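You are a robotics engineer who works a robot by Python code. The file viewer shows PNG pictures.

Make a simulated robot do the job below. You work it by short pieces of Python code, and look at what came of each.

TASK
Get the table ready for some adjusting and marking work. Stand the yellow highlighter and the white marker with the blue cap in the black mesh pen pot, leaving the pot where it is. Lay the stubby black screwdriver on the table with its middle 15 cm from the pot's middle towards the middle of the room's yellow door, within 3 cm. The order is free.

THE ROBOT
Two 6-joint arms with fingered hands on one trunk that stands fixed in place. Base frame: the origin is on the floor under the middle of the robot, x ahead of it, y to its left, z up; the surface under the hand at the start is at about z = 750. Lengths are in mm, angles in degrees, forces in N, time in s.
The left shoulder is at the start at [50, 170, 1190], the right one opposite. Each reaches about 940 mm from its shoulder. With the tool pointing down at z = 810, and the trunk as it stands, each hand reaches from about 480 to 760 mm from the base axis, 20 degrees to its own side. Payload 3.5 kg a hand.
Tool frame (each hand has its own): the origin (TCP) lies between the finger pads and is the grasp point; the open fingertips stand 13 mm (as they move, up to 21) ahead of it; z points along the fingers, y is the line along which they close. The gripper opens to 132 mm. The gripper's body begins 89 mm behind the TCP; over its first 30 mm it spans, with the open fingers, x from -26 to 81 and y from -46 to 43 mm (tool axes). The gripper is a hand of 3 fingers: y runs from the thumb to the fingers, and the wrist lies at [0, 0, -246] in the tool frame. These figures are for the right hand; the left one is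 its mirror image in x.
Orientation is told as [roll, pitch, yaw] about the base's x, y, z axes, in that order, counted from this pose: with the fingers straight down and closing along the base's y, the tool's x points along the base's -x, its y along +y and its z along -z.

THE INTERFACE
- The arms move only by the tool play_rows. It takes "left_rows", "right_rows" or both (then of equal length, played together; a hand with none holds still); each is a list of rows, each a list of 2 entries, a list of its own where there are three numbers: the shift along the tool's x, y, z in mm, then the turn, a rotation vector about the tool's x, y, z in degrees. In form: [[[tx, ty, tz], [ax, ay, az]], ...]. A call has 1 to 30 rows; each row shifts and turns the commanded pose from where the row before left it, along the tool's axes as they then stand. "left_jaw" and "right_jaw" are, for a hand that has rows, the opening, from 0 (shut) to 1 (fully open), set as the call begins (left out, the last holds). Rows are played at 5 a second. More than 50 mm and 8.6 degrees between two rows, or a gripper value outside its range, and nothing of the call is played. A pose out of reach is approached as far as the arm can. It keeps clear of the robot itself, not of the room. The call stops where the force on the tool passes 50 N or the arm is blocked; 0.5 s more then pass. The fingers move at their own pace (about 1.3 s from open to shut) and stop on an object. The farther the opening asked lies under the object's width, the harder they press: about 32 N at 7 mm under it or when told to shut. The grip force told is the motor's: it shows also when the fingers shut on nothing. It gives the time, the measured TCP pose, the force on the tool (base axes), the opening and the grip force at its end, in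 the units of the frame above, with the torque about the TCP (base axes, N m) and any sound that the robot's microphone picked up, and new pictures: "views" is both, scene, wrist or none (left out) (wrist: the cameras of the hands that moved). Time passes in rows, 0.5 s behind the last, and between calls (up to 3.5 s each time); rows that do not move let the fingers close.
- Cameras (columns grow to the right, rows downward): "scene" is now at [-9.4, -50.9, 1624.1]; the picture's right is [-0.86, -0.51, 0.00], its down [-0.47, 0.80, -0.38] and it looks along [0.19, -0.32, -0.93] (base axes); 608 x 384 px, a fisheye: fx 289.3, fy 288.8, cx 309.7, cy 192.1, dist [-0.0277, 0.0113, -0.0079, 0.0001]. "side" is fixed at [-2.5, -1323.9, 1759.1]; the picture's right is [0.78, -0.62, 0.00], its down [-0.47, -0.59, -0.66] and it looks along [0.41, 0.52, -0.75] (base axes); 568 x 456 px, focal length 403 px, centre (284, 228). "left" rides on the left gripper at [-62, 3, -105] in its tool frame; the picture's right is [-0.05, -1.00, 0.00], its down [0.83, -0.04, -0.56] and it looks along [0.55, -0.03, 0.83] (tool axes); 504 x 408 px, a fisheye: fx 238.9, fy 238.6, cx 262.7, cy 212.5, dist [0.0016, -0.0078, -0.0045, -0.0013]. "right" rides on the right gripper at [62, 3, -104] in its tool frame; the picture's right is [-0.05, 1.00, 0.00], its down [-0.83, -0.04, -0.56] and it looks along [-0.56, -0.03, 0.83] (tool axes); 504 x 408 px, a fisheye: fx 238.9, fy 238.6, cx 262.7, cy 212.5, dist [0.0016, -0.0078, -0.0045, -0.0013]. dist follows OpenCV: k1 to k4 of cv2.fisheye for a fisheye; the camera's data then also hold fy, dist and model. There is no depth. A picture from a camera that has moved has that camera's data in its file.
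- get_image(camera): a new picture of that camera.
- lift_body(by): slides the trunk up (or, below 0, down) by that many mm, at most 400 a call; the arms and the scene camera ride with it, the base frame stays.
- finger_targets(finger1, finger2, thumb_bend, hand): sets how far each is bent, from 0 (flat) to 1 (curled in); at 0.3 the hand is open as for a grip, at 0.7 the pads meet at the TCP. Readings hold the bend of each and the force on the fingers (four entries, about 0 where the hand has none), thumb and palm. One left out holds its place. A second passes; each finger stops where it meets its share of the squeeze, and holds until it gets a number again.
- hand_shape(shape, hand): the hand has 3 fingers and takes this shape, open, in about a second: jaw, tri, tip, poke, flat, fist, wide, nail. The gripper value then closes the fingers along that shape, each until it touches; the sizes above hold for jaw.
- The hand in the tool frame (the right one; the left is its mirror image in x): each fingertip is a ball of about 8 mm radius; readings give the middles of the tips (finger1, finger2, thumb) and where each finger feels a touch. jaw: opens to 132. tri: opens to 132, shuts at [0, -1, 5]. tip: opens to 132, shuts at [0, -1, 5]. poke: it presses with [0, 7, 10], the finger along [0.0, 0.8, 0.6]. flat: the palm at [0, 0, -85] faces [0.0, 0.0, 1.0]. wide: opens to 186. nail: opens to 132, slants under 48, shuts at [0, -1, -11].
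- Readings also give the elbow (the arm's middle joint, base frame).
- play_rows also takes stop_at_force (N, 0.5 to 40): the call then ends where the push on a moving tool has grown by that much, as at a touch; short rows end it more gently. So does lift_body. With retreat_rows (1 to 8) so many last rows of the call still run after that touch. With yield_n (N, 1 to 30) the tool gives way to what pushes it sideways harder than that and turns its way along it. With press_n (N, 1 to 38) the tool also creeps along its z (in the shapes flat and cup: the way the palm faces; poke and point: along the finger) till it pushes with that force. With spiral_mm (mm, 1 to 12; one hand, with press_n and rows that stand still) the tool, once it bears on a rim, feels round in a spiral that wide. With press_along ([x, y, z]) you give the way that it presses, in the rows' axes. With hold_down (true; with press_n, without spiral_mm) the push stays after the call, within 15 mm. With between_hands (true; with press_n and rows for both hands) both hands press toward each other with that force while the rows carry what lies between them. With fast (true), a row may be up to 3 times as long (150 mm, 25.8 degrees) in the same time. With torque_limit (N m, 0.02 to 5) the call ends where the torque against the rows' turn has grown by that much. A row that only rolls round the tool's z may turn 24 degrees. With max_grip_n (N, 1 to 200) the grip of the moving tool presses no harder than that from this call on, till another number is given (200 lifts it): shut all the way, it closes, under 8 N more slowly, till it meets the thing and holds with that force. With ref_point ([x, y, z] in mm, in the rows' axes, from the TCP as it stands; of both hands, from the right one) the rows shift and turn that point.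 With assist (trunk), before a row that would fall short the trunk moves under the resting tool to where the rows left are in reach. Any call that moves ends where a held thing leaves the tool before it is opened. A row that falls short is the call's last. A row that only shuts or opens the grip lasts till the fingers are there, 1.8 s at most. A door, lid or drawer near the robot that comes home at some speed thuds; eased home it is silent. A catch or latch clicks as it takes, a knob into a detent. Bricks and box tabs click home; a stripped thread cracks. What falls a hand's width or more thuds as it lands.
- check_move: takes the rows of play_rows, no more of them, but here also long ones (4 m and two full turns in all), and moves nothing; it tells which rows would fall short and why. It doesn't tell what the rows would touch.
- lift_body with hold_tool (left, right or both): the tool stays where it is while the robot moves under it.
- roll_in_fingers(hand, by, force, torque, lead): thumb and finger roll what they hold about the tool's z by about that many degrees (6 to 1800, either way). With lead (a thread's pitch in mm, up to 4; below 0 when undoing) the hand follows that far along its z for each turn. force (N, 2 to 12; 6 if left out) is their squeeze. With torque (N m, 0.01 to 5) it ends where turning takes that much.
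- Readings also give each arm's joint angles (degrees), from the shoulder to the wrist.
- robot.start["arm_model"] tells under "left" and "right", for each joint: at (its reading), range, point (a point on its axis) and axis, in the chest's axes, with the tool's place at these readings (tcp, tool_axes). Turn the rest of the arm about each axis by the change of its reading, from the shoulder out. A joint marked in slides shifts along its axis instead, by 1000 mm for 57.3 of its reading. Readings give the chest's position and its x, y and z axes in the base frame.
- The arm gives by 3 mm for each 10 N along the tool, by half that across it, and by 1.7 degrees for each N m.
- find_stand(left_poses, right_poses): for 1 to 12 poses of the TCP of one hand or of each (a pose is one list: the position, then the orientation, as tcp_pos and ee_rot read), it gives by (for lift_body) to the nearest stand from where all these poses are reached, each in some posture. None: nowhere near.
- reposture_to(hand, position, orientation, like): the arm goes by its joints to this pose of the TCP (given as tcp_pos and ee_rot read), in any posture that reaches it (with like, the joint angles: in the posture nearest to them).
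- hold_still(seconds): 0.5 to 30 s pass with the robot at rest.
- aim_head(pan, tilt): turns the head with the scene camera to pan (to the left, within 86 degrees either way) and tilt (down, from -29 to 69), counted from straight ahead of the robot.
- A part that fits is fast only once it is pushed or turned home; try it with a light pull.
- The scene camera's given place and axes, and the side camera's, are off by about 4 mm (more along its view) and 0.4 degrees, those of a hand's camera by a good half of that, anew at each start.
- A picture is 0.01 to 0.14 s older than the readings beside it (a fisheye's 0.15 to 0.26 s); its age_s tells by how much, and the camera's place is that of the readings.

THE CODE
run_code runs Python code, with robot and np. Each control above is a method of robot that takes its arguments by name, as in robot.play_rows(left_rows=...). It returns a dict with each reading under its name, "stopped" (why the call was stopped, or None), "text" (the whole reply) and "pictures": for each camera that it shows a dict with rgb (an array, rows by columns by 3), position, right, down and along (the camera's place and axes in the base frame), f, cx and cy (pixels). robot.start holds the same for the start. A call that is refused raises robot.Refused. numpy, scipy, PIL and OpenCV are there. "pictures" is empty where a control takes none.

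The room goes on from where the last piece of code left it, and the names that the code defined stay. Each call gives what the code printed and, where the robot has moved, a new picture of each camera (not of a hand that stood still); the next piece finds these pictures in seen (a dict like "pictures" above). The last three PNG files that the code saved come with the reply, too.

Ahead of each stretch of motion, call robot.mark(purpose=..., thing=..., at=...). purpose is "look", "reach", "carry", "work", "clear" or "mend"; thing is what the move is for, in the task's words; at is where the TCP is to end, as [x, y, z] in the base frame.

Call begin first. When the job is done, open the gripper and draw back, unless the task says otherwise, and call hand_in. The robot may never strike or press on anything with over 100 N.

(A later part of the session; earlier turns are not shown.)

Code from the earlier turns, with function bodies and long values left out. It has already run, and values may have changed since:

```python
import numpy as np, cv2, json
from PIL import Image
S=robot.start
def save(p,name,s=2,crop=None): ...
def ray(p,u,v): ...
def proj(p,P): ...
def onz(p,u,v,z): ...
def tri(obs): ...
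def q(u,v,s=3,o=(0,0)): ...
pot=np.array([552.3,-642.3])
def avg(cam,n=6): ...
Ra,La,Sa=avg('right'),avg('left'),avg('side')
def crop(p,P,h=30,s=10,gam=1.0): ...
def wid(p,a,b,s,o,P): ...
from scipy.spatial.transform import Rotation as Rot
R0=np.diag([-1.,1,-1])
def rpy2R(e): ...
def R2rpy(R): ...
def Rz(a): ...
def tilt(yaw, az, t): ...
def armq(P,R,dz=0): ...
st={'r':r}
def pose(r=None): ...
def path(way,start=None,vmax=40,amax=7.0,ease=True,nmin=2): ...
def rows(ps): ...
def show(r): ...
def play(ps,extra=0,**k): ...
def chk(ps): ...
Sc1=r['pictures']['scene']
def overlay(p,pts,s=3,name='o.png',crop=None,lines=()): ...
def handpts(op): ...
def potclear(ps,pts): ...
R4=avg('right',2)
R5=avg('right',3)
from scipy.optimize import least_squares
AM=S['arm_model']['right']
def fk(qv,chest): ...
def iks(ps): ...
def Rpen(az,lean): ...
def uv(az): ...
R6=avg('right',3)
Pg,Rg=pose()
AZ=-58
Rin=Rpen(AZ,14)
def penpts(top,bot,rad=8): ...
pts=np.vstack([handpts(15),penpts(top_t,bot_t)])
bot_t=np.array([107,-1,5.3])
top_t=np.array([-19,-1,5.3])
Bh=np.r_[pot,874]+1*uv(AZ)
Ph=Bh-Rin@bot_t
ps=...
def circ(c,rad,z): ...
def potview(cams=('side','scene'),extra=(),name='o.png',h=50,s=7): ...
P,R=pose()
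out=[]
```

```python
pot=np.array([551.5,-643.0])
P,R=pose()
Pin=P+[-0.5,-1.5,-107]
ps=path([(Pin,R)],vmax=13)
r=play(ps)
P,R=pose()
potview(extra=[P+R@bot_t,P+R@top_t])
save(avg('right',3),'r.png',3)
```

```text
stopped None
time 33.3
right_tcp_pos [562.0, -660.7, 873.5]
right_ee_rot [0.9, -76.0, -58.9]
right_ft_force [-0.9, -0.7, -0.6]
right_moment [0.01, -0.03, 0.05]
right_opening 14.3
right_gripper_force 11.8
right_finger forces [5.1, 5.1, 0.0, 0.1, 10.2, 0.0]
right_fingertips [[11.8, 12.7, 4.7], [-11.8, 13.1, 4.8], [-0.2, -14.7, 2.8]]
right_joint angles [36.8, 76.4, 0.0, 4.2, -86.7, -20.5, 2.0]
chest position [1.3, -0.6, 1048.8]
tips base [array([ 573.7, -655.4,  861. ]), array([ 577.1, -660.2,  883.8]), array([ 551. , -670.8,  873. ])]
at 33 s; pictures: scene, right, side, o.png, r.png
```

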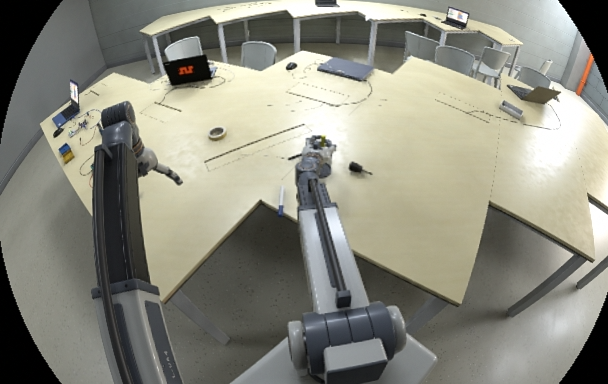

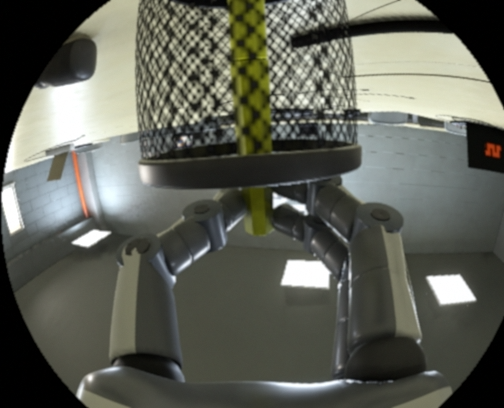

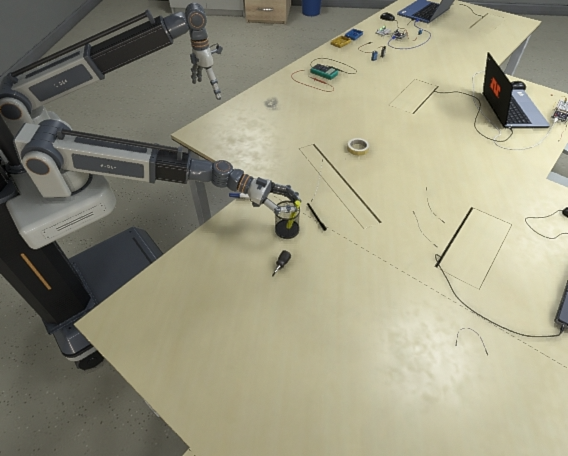

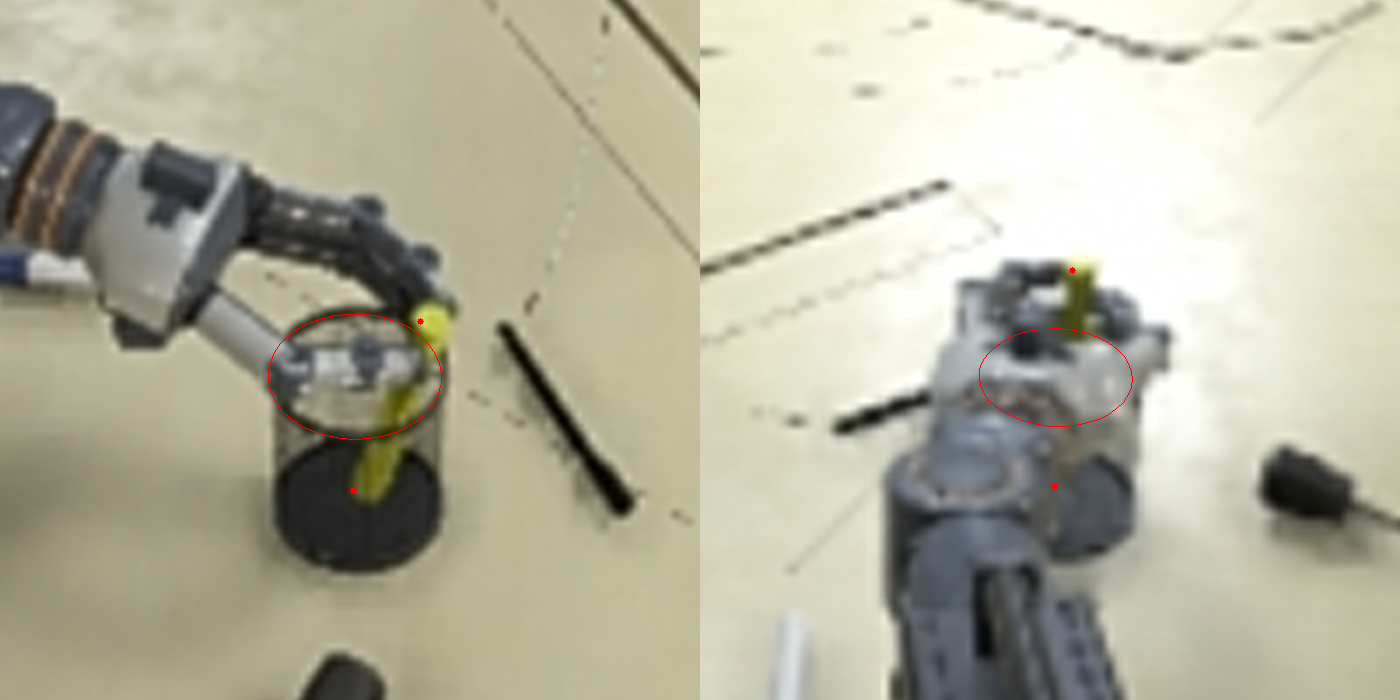

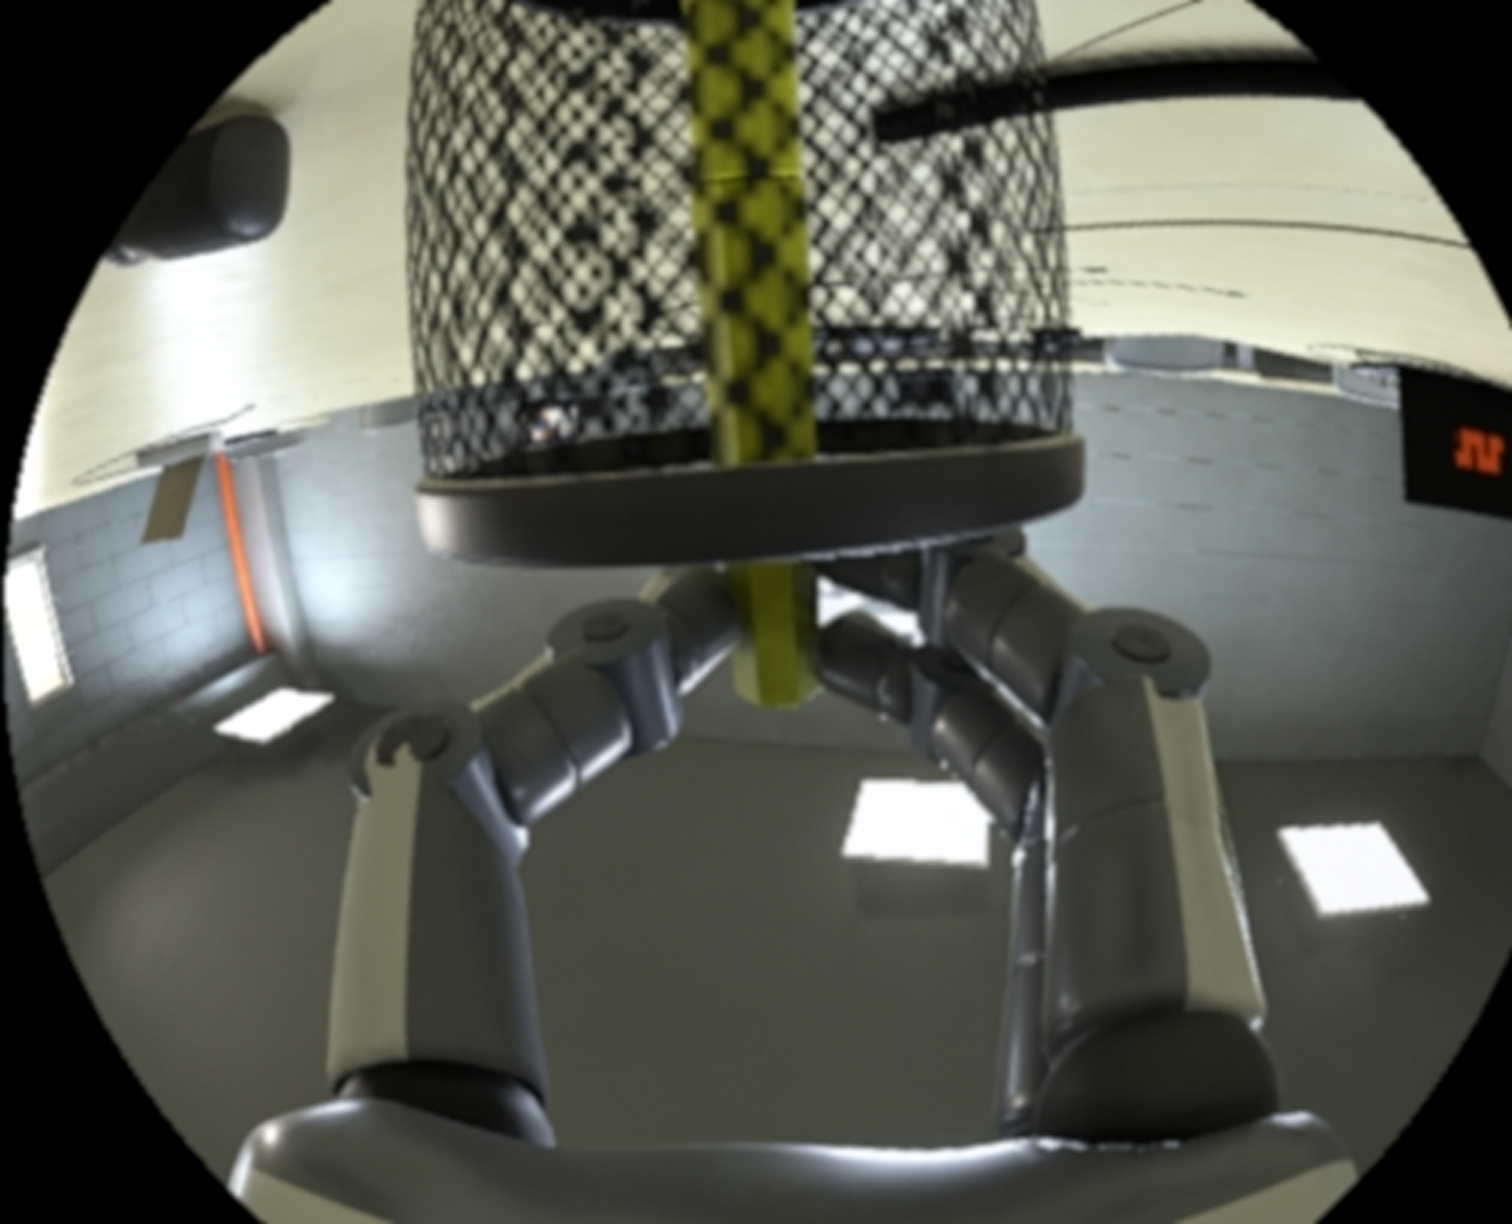

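```python
P,R=pose()
robot.mark(purpose="clear",thing="yellow highlighter",at=list(P+[0,0,-2]))
ps=path([(P+[0,0,-2],R)],vmax=2,ease=False,nmin=1)
r=play(ps,extra=2,right_jaw=0.2)
potview()
```

```text
stopped None
time 34.6
right_tcp_pos [562.7, -661.3, 870.0]
right_ee_rot [0.7, -76.2, -58.8]
right_ft_force [0.1, 0.1, 0.4]
right_moment [0.01, -0.02, -0.02]
right_opening 27.4
right_gripper_force 0.0
right_finger forces [0.0, 0.0, 0.0, 0.1, 0.1, 0.1]
right_fingertips [[11.7, 20.8, 5.3], [-11.9, 20.6, 4.9], [0.1, -21.4, 4.2]]
right_joint angles [36.8, 76.1, 0.0, 4.3, -87.4, -20.5, 2.8]
chest position [1.3, -0.6, 1048.8]
tips base [array([ 581.6, -652.3,  857.4]), array([ 584.2, -656.9,  880.4]), array([ 546.7, -676. ,  868.8])]
at 35 s; pictures: scene, right, side, o.png
```

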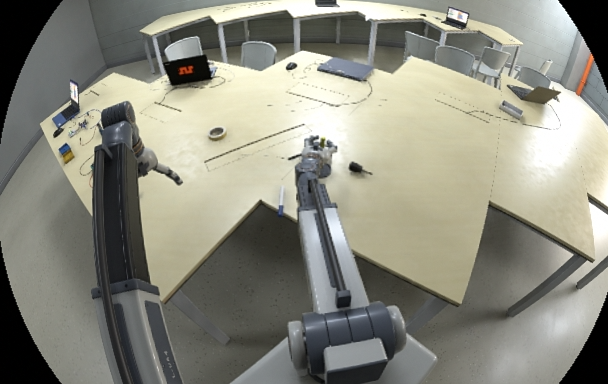

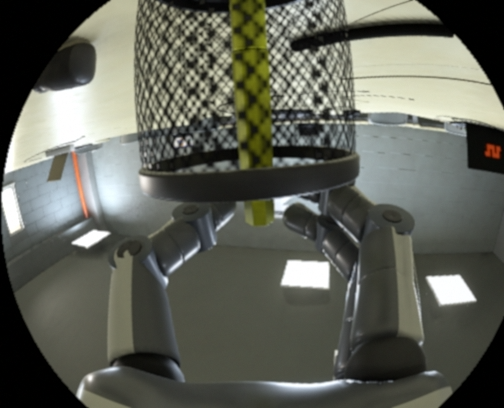

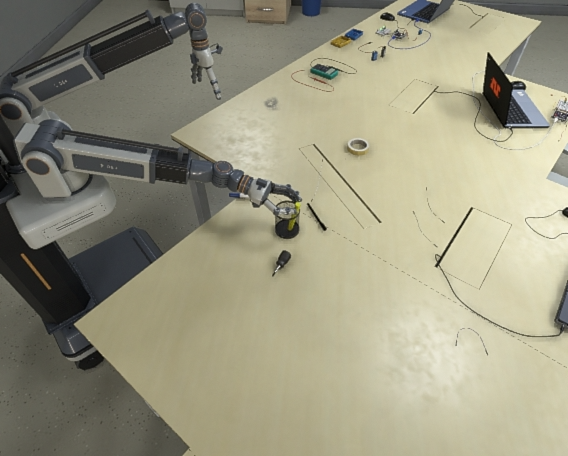

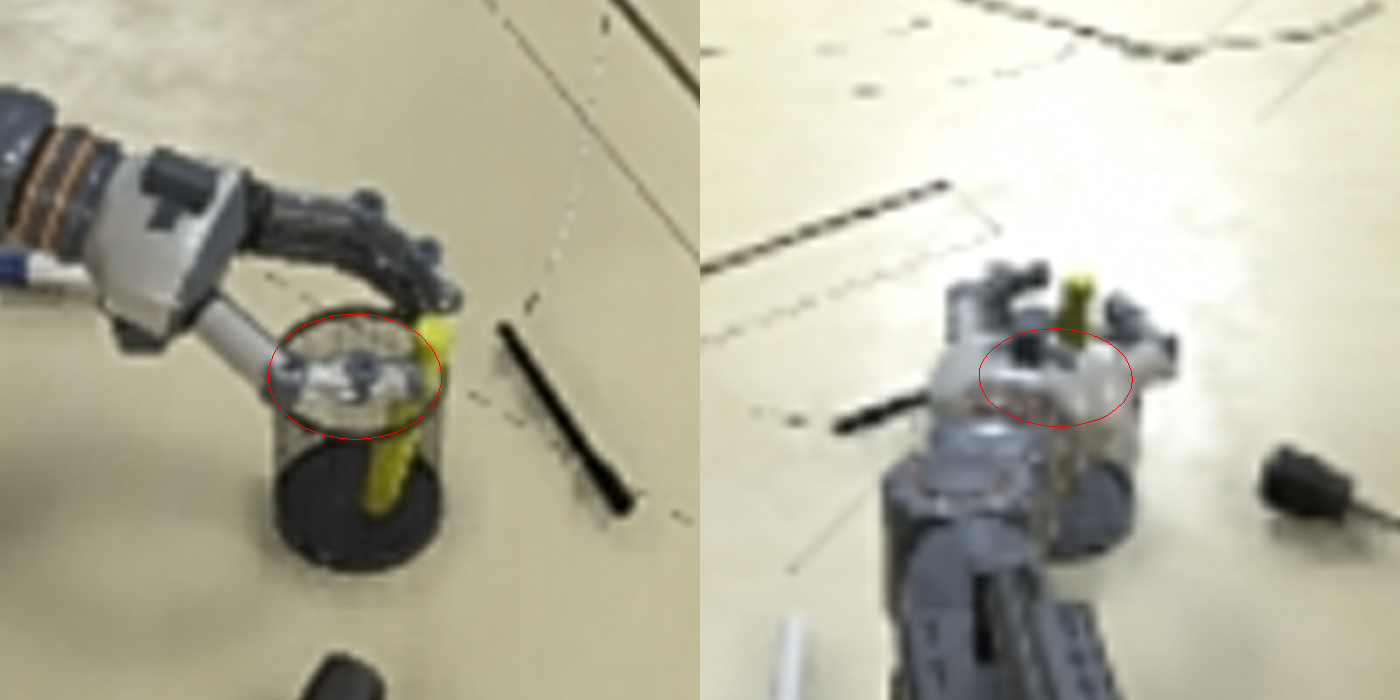

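```python
P,R=pose()
Rm=Rz(-45)@R0
Gm=np.array([582,-481,764.])-20*uv(-45)
ps=path([(P-30*R[:,2]+[0,0,22],R),([548,-565,905],tilt(-52,-48,50)),([562,-495,872],tilt(-47,-42,17)),(Gm+[0,0,58],Rm)],vmax=27,amax=6)
print(potclear(ps,handpts(36))); chk(ps); print(iks(ps))
```

```text
[5, 16, 28, 34, 41, 46, 47, 50, 54, 59, 65, 71, 76, 81, 85, 86, 87]
17 every row is in reach
right fingertips at the last pose, as now bent (base frame): [[573.0, -442.0, 817.0], [590.0, -459.0, 817.0], [551.0, -481.0, 818.0]]
[[ 36.8  75.8   4.4 -88.2 -20.7   3.6]
 [ 36.6  76.5   4.  -86.5 -20.9   1.8]
 [ 36.2  77.9   3.1 -82.9 -21.4  -2. ]
 [ 34.4  79.5   2.  -75.  -23.   -9.5]
 [ 34.   82.4   1.5 -54.4 -24.6 -29.3]
 [ 34.1  85.4   1.3 -37.4 -28.5 -45.6]
 [ 34.4  88.2   1.4 -25.3 -34.2 -57.1]
 [ 34.5  90.8   1.6 -17.2 -40.9 -64.4]
 [ 34.2  93.    2.1 -12.4 -48.1 -68.4]
 [ 33.7  94.7   2.7  -9.4 -55.2 -70.6]
 [ 33.   95.7   3.6  -7.4 -61.9 -72. ]
 [ 32.4  96.3   4.6  -5.8 -68.1 -72.9]
 [ 31.7  96.4   5.7  -4.5 -73.9 -73.6]
 [ 31.2  96.1   6.8  -3.2 -79.4 -74. ]
 [ 30.7  95.2   7.9  -2.  -84.2 -74.4]
 [ 30.3  93.5   9.1  -0.9 -88.4 -74.7]
 [ 30.   92.2   9.8  -0.2 -90.9 -74.8]
 [ 29.9  91.7  10.1   0.  -91.8 -74.9]]
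at 35 s; pictures: scene, side
```

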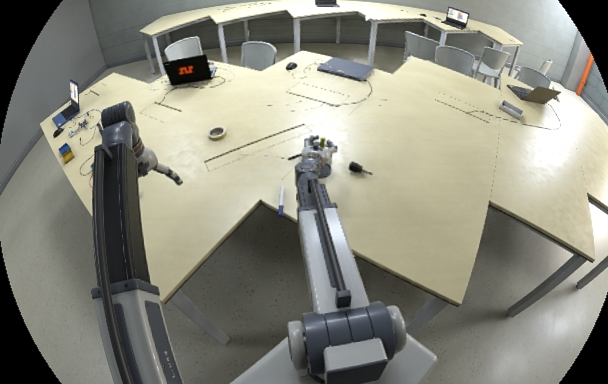

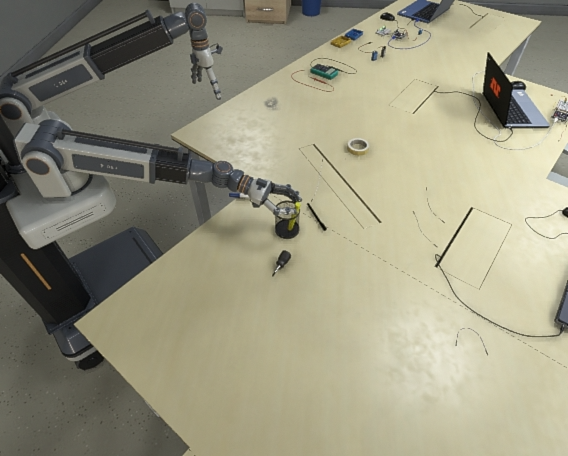

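```python
robot.mark(purpose="reach",thing="white marker with the blue cap",at=list(Gm))
ps=path([(P-30*R[:,2]+[0,0,24],R),([548,-565,905],tilt(-52,-48,50)),([562,-495,872],tilt(-47,-42,17)),(Gm+[0,0,58],Rm)],vmax=25,amax=5.3)
r=play(ps,right_jaw=0.26)
R7=avg('right',3)
overlay(R7,[[582,-481,759],[491.5,-390.2,759]],4,'o.png',(130,0,400,270))
```

```text
stopped None
time 38.8
right_tcp_pos [565.2, -465.5, 824.2]
right_ee_rot [0.0, 0.3, -44.9]
right_ft_force [0.1, 0.5, 0.3]
right_moment [0.0, -0.03, -0.01]
right_opening 35.1
right_gripper_force 0.1
right_finger forces [0.0, 0.0, 0.1, 0.1, 0.0, 0.0]
right_fingertips [[12.0, 25.4, 4.4], [-11.2, 25.3, 4.7], [-0.5, -26.3, 4.1]]
right_joint angles [29.8, 92.1, 0.0, 10.0, 0.0, -92.2, -75.0]
chest position [1.5, -0.5, 1048.8]
tips base [array([ 574.6, -439. ,  819.9]), array([ 591. , -455.5,  819.4]), array([ 547. , -484.5,  820.1])]
at 39 s; pictures: scene, right, side, o.png
```

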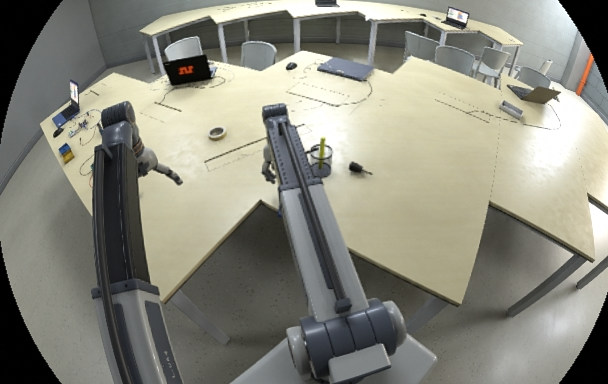

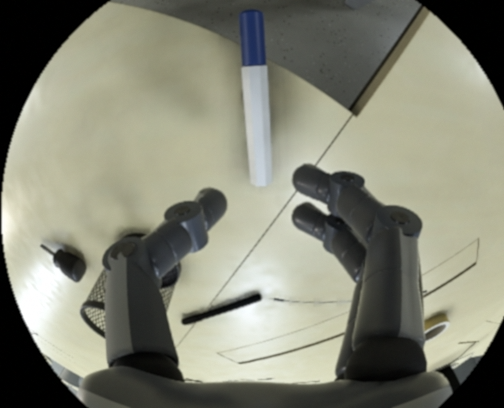

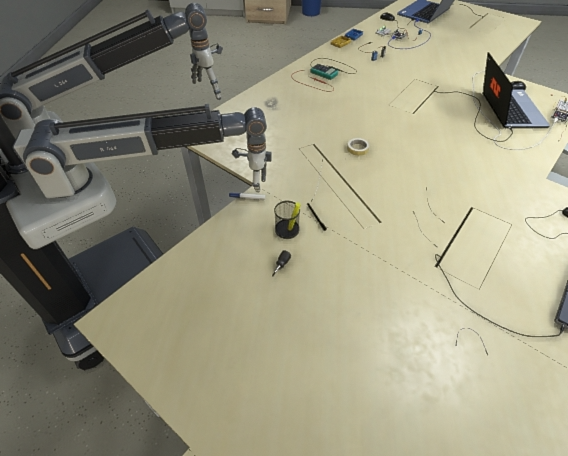

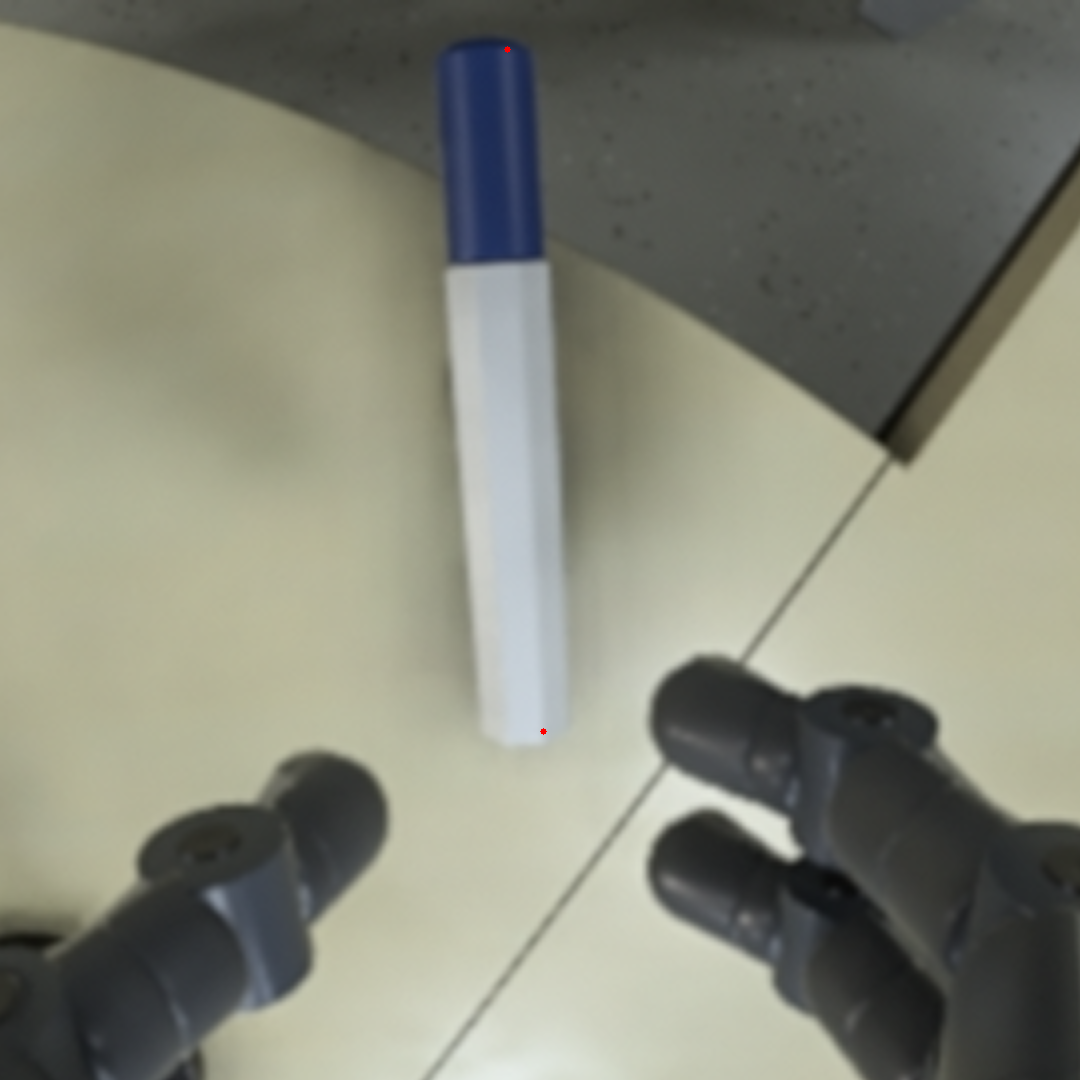

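```python
oc=(130,0)
mf=onz(R7,*q(526,723,4,oc),758.5); mn=onz(R7,*q(485,50,4,oc),758.5)
max_=(mf-mn)/np.linalg.norm(mf-mn); myaw=np.degrees(np.arctan2(max_[1],max_[0]))
print(mf,mn,np.linalg.norm(mf-mn),myaw)
Rm=Rz(myaw)@R0
Gm=mf-20*max_+1.0*Rm[:,1]; Gm[2]=765.3
print(Gm)
robot.mark(purpose="reach",thing="white marker with the blue cap",at=list(Gm))
ps=path([(Gm,Rm)],vmax=13)
r=play(ps,extra=1,right_jaw=0.23)
if r['stopped'] is None and abs(r['right_ft_force'][2])<2.5 and r['right_tcp_pos'][2]<766.3:
    r=robot.play_rows(right_rows=[[[0,0,0],[0,0,0]]]*4,right_jaw=0.0,max_grip_n=12); show(r); print(r.get('right_touch'))
```

```text
[ 578.5 -482.   758.5] [ 488.9 -392.6  758.5] 126.6378334903022 -44.91921566880112
[ 565.1 -467.2  765.3]
stopped None
time 40.5
right_tcp_pos [566.2, -468.0, 763.9]
right_ee_rot [0.0, 0.2, -44.9]
right_ft_force [-0.7, -0.2, 0.9]
right_moment [0.0, 0.01, -0.03]
right_opening 30.4
right_gripper_force 0.1
right_finger forces [0.2, 0.4, 0.0, 0.1, 0.1, 0.1]
right_fingertips [[12.3, 23.1, 5.2], [-11.8, 22.8, 5.0], [-0.5, -23.6, 4.1]]
right_joint angles [30.0, 86.4, 0.0, 10.1, 0.1, -86.5, -75.2]
chest position [1.4, -0.5, 1048.8]
tips base [array([ 573.8, -442.9,  758.7]), array([ 590.6, -460.2,  758.9]), array([ 549.9, -485.1,  759.8])]
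stopped None
time 42.0
right_tcp_pos [566.0, -468.0, 763.7]
right_ee_rot [0.0, 0.2, -44.9]
right_ft_force [0.7, -0.2, 0.4]
right_moment [0.01, 0.03, 0.0]
right_opening 14.1
right_gripper_force 11.7
right_finger forces [6.3, 5.5, 0.0, 0.0, 11.4, 0.0]
right_fingertips [[11.9, 15.2, 4.8], [-12.7, 13.8, 5.0], [0.1, -14.5, 3.0]]
right_joint angles [30.0, 86.4, 0.0, 10.1, 0.1, -86.5, -75.2]
chest position [1.4, -0.5, 1048.8]
tips base [array([ 568.3, -448.8,  758.9]), array([ 584.7, -467.2,  758.7]), array([ 555.7, -478.2,  760.7])]
[[11.2, 9.0, 5.5], [-11.5, 8.8, 5.1], [-0.3, -7.7, 4.3]]
at 42 s; pictures: scene, right, side
```

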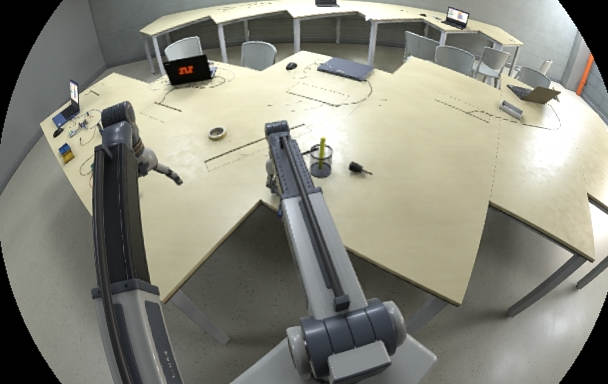

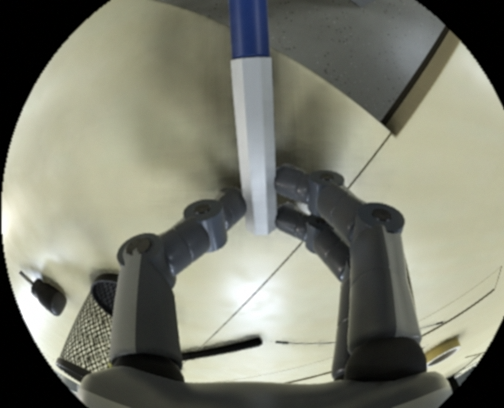

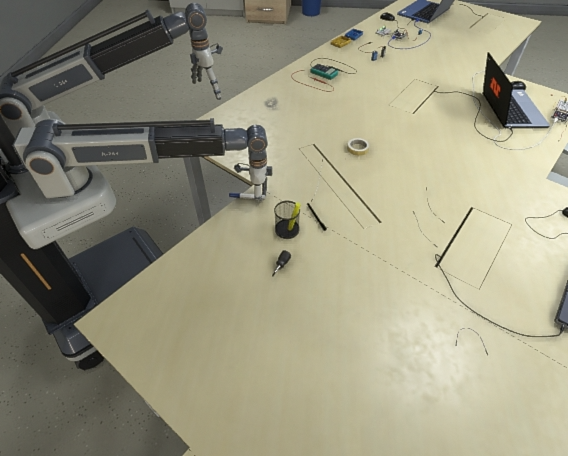

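```python
Sb,Cb=avg('side',4),avg('scene',4)
ims=[crop(p,np.r_[pot,815],28,12,0.8) for p in (Sb,Cb)]
print([i[1] for i in ims])
Image.fromarray(np.hstack([i[0] for i in ims])).save('pot.png')
Pg,Rg=pose()
bot_t=np.array([107.5,0,5.3]); top_t=np.array([-19,0,5.3])
Rin=Rpen(AZ,11.5)
rr=uv(AZ); ss=uv(AZ+90)
Bh=np.r_[pot,874]-14*rr+13*ss; Ph=Bh-Rin@bot_t
pts=np.vstack([handpts(15),penpts(top_t,bot_t)])
ps=path([(Pg+[0,0,35],Rg),([556,-495,890],tilt(-47,-44,23)),([548,-562,972],tilt(-53,-52,54)),(Ph,Rin)],vmax=25,amax=5.3)
print(Ph,potclear(ps,pts)); print([int((p+R@bot_t)[2]) for p,R in ps]); chk(ps)
print(iks(ps+[(Ph-[0,0,z],Rin) for z in (35,70,108)]))
```

```text
[(np.int64(258), np.int64(189)), (np.int64(291), np.int64(130))]
[ 563.7 -638.   980.4] [84, 86, 89, 89, 91, 92, 92, 93, 95, 97, 102, 108, 100, 88, 70, 50, 31, 20, 19, 18]
[758, 767, 784, 806, 821, 828, 834, 839, 846, 855, 864, 872, 878, 882, 881, 879, 878, 876, 875, 874, 873]
20 every row is in reach
right fingertips at the last pose, as now bent (base frame): [[578.0, -631.0, 968.0], [580.0, -635.0, 992.0], [553.0, -647.0, 980.0]]
[[ 30.1  86.1  10.2   0.1 -86.4 -75.2]
 [ 30.1  86.9  10.2   0.1 -87.2 -75.2]
 [ 30.1  88.6  10.1   0.1 -88.9 -75.2]
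 [ 30.1  90.9   9.9  -0.1 -90.3 -75.1]
 [ 30.2  93.1   8.9  -1.  -88.1 -74.9]
 [ 30.4  94.6   7.8  -2.1 -84.8 -74.6]
 [ 30.5  95.8   6.8  -3.2 -81.1 -74.2]
 [ 30.6  96.9   5.8  -4.5 -77.3 -73.7]
 [ 30.7  97.9   4.9  -6.  -73.6 -73. ]
 [ 30.8  98.9   4.1  -7.8 -70.  -72.1]
 [ 31.   99.8   3.4  -9.9 -66.3 -70.9]
 [ 31.3 100.3   2.8 -12.2 -62.3 -69.4]
 [ 31.5 100.3   2.3 -14.9 -58.  -67.5]
 [ 31.8  99.7   1.9 -18.1 -53.2 -65.1]
 [ 32.2  98.4   1.6 -22.1 -47.8 -61.9]
 [ 32.5  96.5   1.4 -27.1 -42.1 -57.5]
 [ 32.9  94.4   1.4 -33.7 -36.7 -51.6]
 [ 33.4  92.1   1.7 -42.6 -31.7 -43.3]
 [ 33.9  89.7   2.1 -54.4 -27.6 -32.2]
 [ 34.2  88.1   2.5 -63.8 -25.6 -23.1]
 [ 34.4  87.5   2.7 -67.8 -25.1 -19.3]
 [ 34.4  83.2   2.9 -76.7 -23.8  -9.5]
 [ 34.4  79.    3.2 -86.3 -23.2   0.9]
 [ 34.4  74.6   3.7 -96.6 -23.3  12.2]]
at 42 s; pictures: scene, side, pot.png
```

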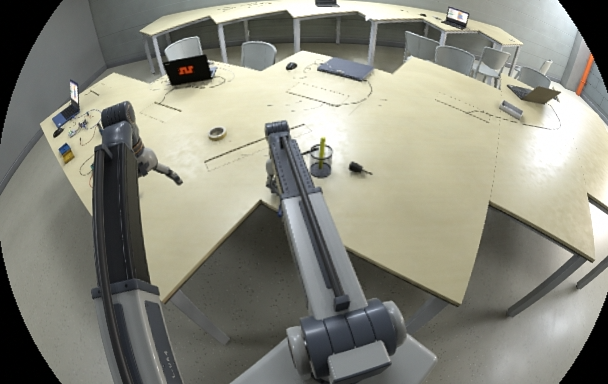

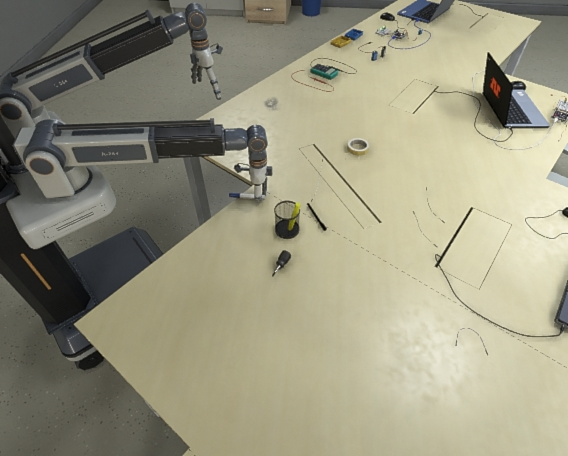

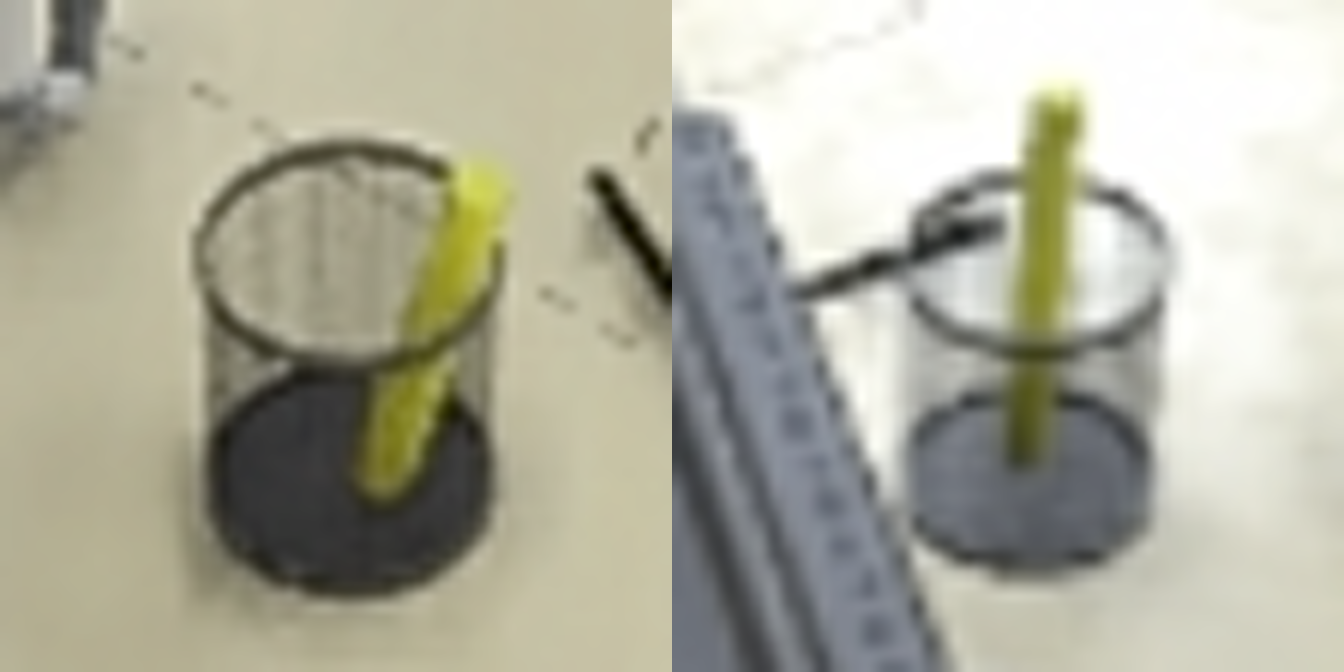

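```python
Bh=np.r_[pot,874]-15*rr+12*ss; Ph=Bh-Rin@bot_t
robot.mark(purpose="carry",thing="white marker with the blue cap",at=list(Ph-[0,0,109]))
ps=path([(Pg+[0,0,35],Rg),([556,-495,890],tilt(-47,-44,23)),([548,-562,972],tilt(-53,-52,54)),(Ph,Rin)],vmax=25,amax=5.3)
r=play(ps)
P,R=pose()
b=P+R@bot_t; print('bottom r,s',(b[:2]-pot)@rr[:2],(b[:2]-pot)@ss[:2],b[2])
potview(extra=[P+R@bot_t,P+R@top_t])
```

```text
stopped None
time 46.4
right_tcp_pos [562.0, -636.4, 978.7]
right_ee_rot [0.7, -78.5, -58.6]
right_ft_force [0.3, 1.2, -0.4]
right_moment [-0.02, 0.01, -0.02]
right_opening 14.1
right_gripper_force 11.4
right_finger forces [5.5, 5.2, 0.1, 0.1, 10.8, 0.0]
right_fingertips [[11.7, 14.5, 5.4], [-12.7, 13.8, 5.0], [0.1, -14.5, 3.0]]
right_joint angles [34.3, 87.5, 0.0, 2.5, -67.9, -25.1, -19.1]
chest position [1.4, -0.6, 1048.8]
tips base [array([ 575.9, -631.2,  966.2]), array([ 577.6, -635.4,  990.2]), array([ 551.3, -646.6,  978. ])]
bottom r,s -16.270236340748774 12.636768330471684 872.301523059002
at 46 s; pictures: scene, right, side, o.png
```

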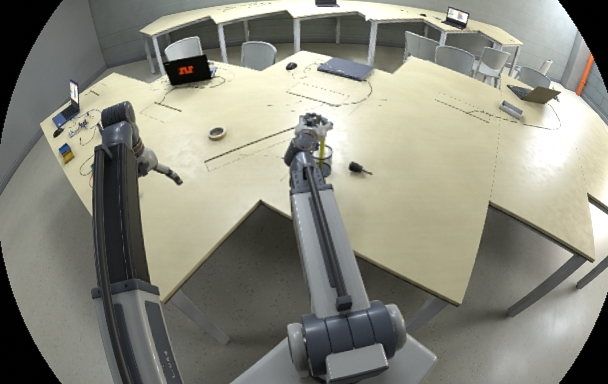

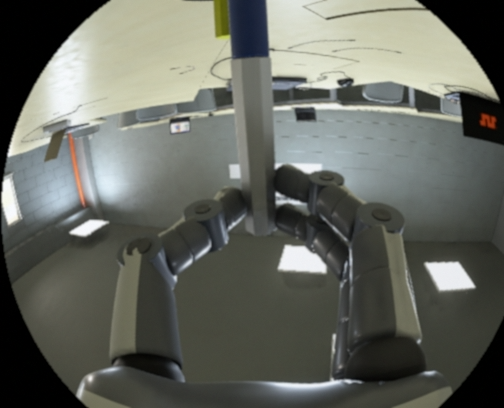

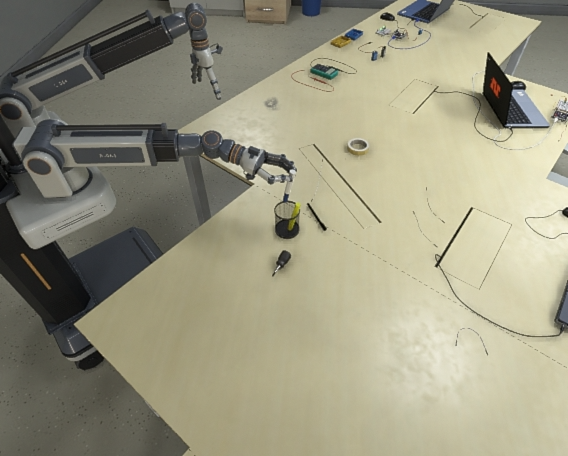

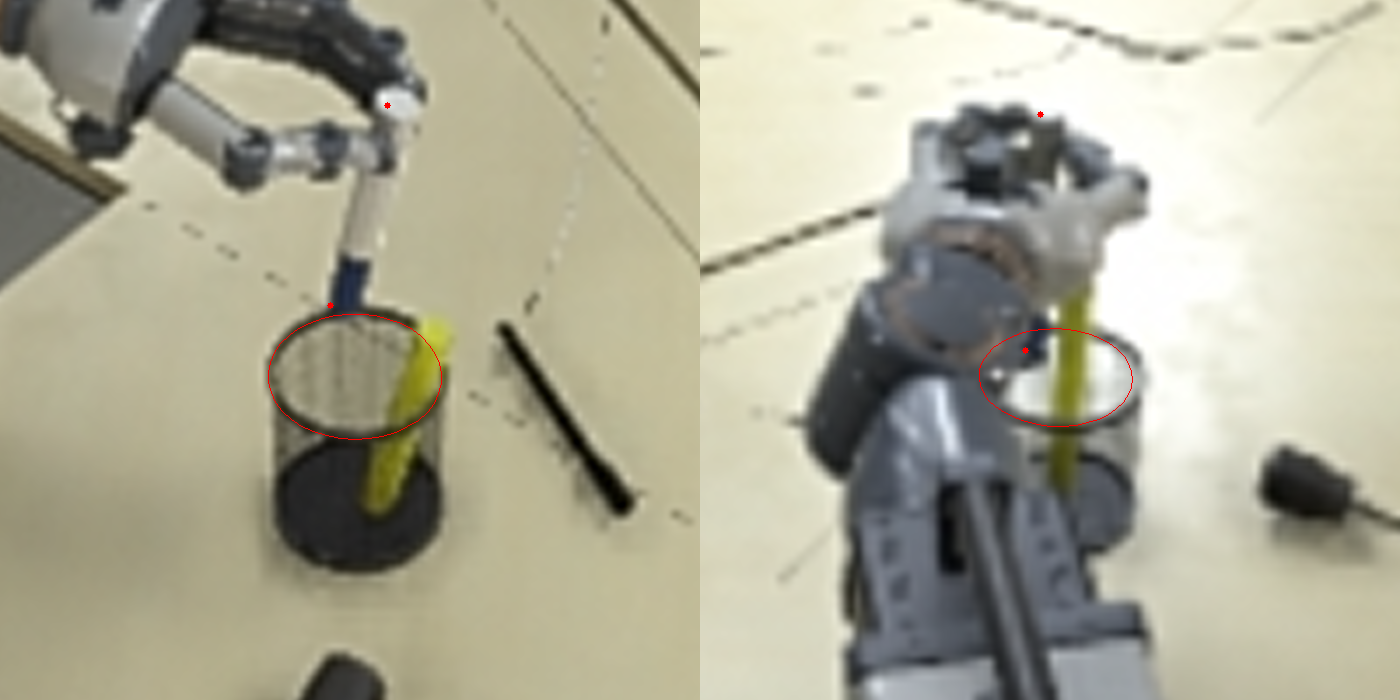

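```python
P,R=pose()
Pin=P-1.5*rr+[0,0,-107]
ps=path([(Pin,R)],vmax=12)
r=play(ps)
P,R=pose()
potview(extra=[P+R@bot_t,P+R@top_t])
```

```text
stopped None
time 48.9
right_tcp_pos [561.3, -636.2, 873.5]
right_ee_rot [0.6, -78.5, -58.5]
right_ft_force [0.0, 0.3, -0.2]
right_moment [0.0, 0.0, 0.0]
right_opening 14.1
right_gripper_force 12.3
right_finger forces [5.6, 5.2, 0.0, 0.0, 10.6, 0.0]
right_fingertips [[11.7, 14.5, 5.4], [-12.7, 13.8, 5.0], [0.1, -14.5, 3.0]]
right_joint angles [34.2, 74.8, 0.0, 3.4, -96.3, -23.3, 11.9]
chest position [1.3, -0.5, 1048.8]
tips base [array([ 575.2, -631. ,  861. ]), array([ 576.9, -635.2,  885. ]), array([ 550.6, -646.4,  872.8])]
at 49 s; pictures: scene, right, side, o.png
```

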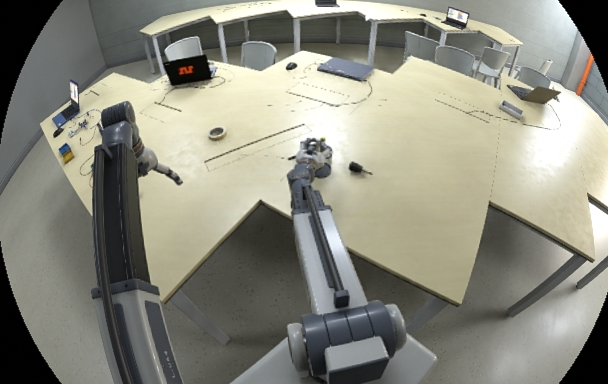

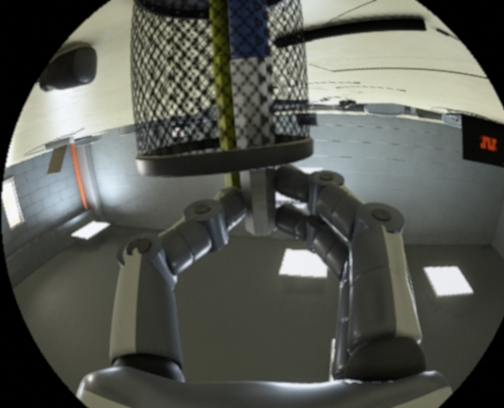

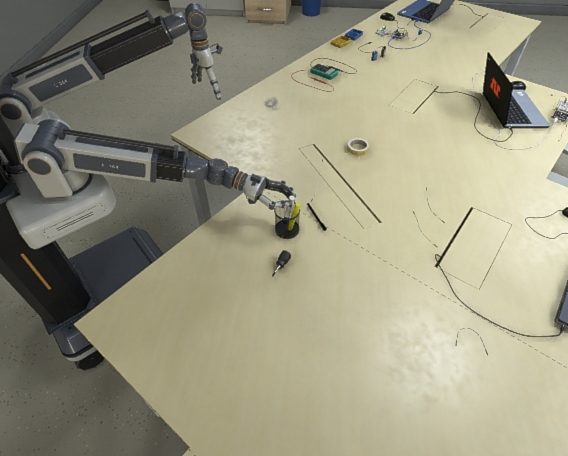

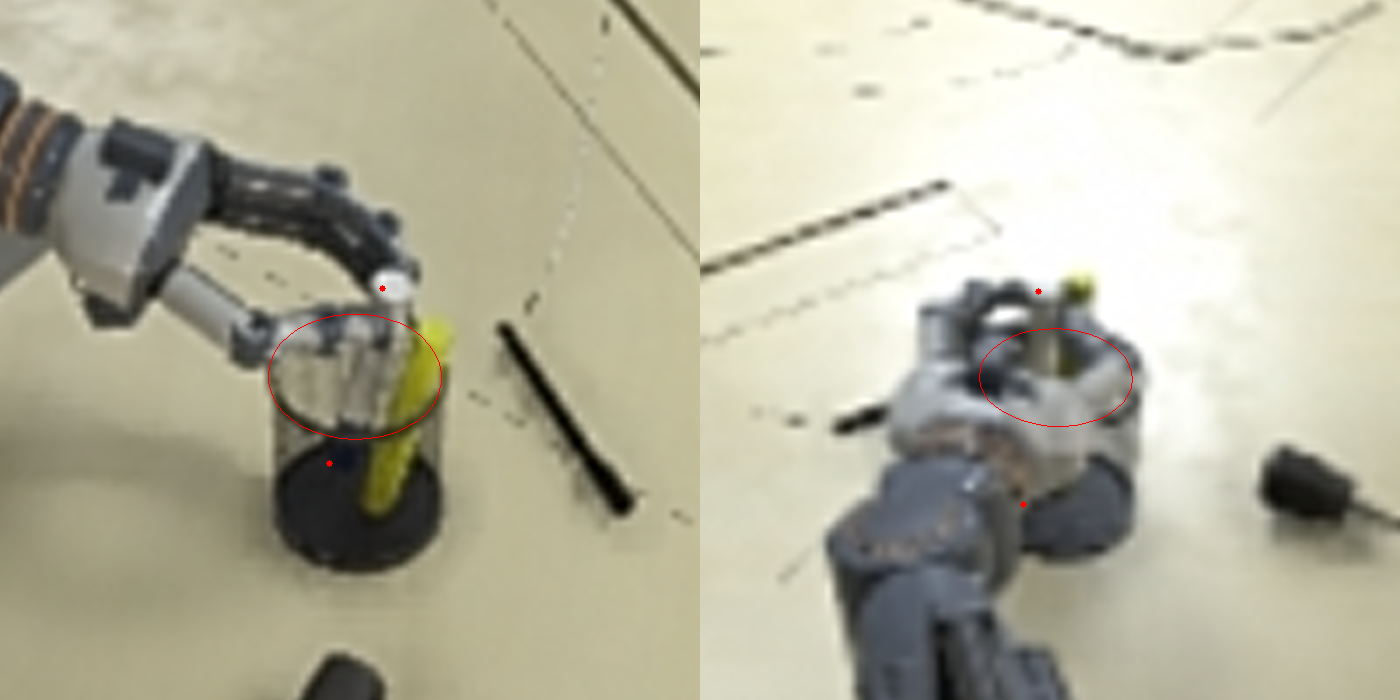

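```python
P,R=pose()
robot.mark(purpose="clear",thing="white marker with the blue cap",at=list(P+[0,0,-1.5]))
ps=path([(P+[0,0,-1.5],R)],vmax=2,ease=False,nmin=1)
r=play(ps,extra=2,right_jaw=0.2)
potview()
```

```text
stopped None
time 50.0
right_tcp_pos [562.5, -636.0, 872.6]
right_ee_rot [0.6, -78.5, -58.5]
right_ft_force [0.9, -0.7, -0.2]
right_moment [-0.04, 0.01, 0.02]
right_opening 25.8
right_gripper_force 0.1
right_finger forces [0.0, 0.0, 0.0, 0.0, 0.1, 0.1]
right_fingertips [[12.4, 21.1, 4.2], [-11.9, 20.6, 5.6], [0.1, -21.8, 3.8]]
right_joint angles [34.2, 74.7, 0.0, 3.4, -96.6, -23.3, 12.3]
chest position [1.3, -0.5, 1048.8]
tips base [array([ 581.3, -626.2,  859.7]), array([ 584.1, -631.7,  883.2]), array([ 546. , -650.7,  871.7])]
at 51 s; pictures: scene, right, side, o.png
```

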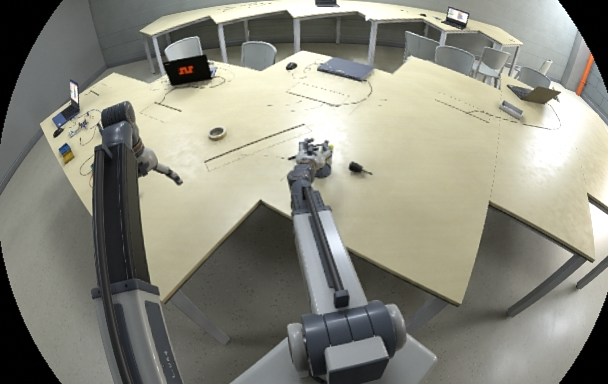

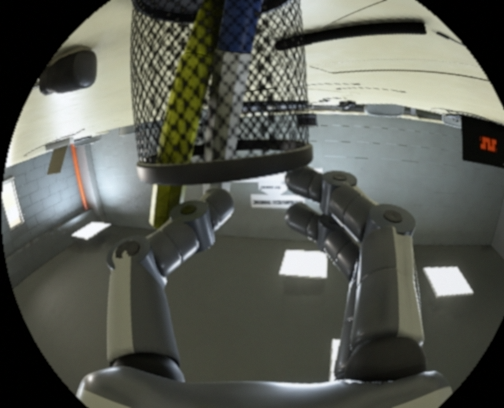

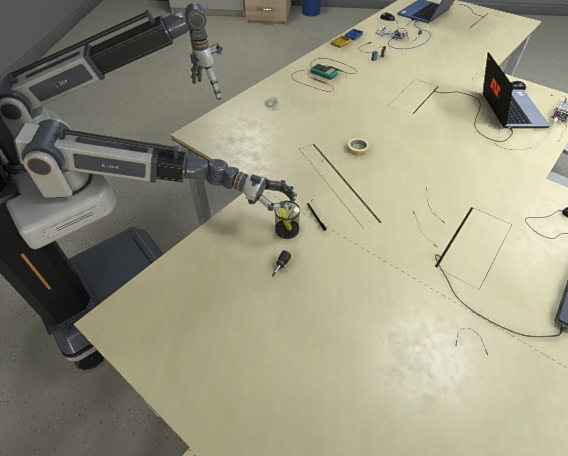

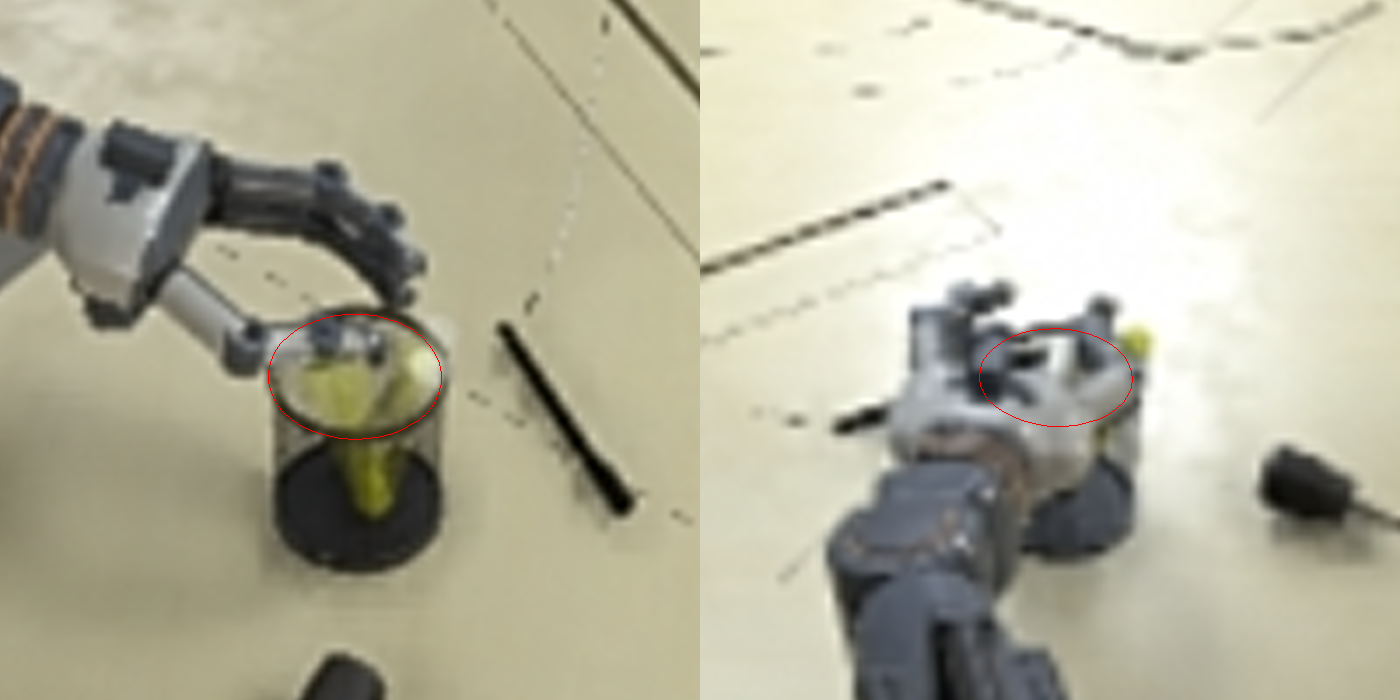

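```python
potview()
save(avg('right',3),'r.png',3)
```

```text
at 51 s; pictures: o.png, r.png
```

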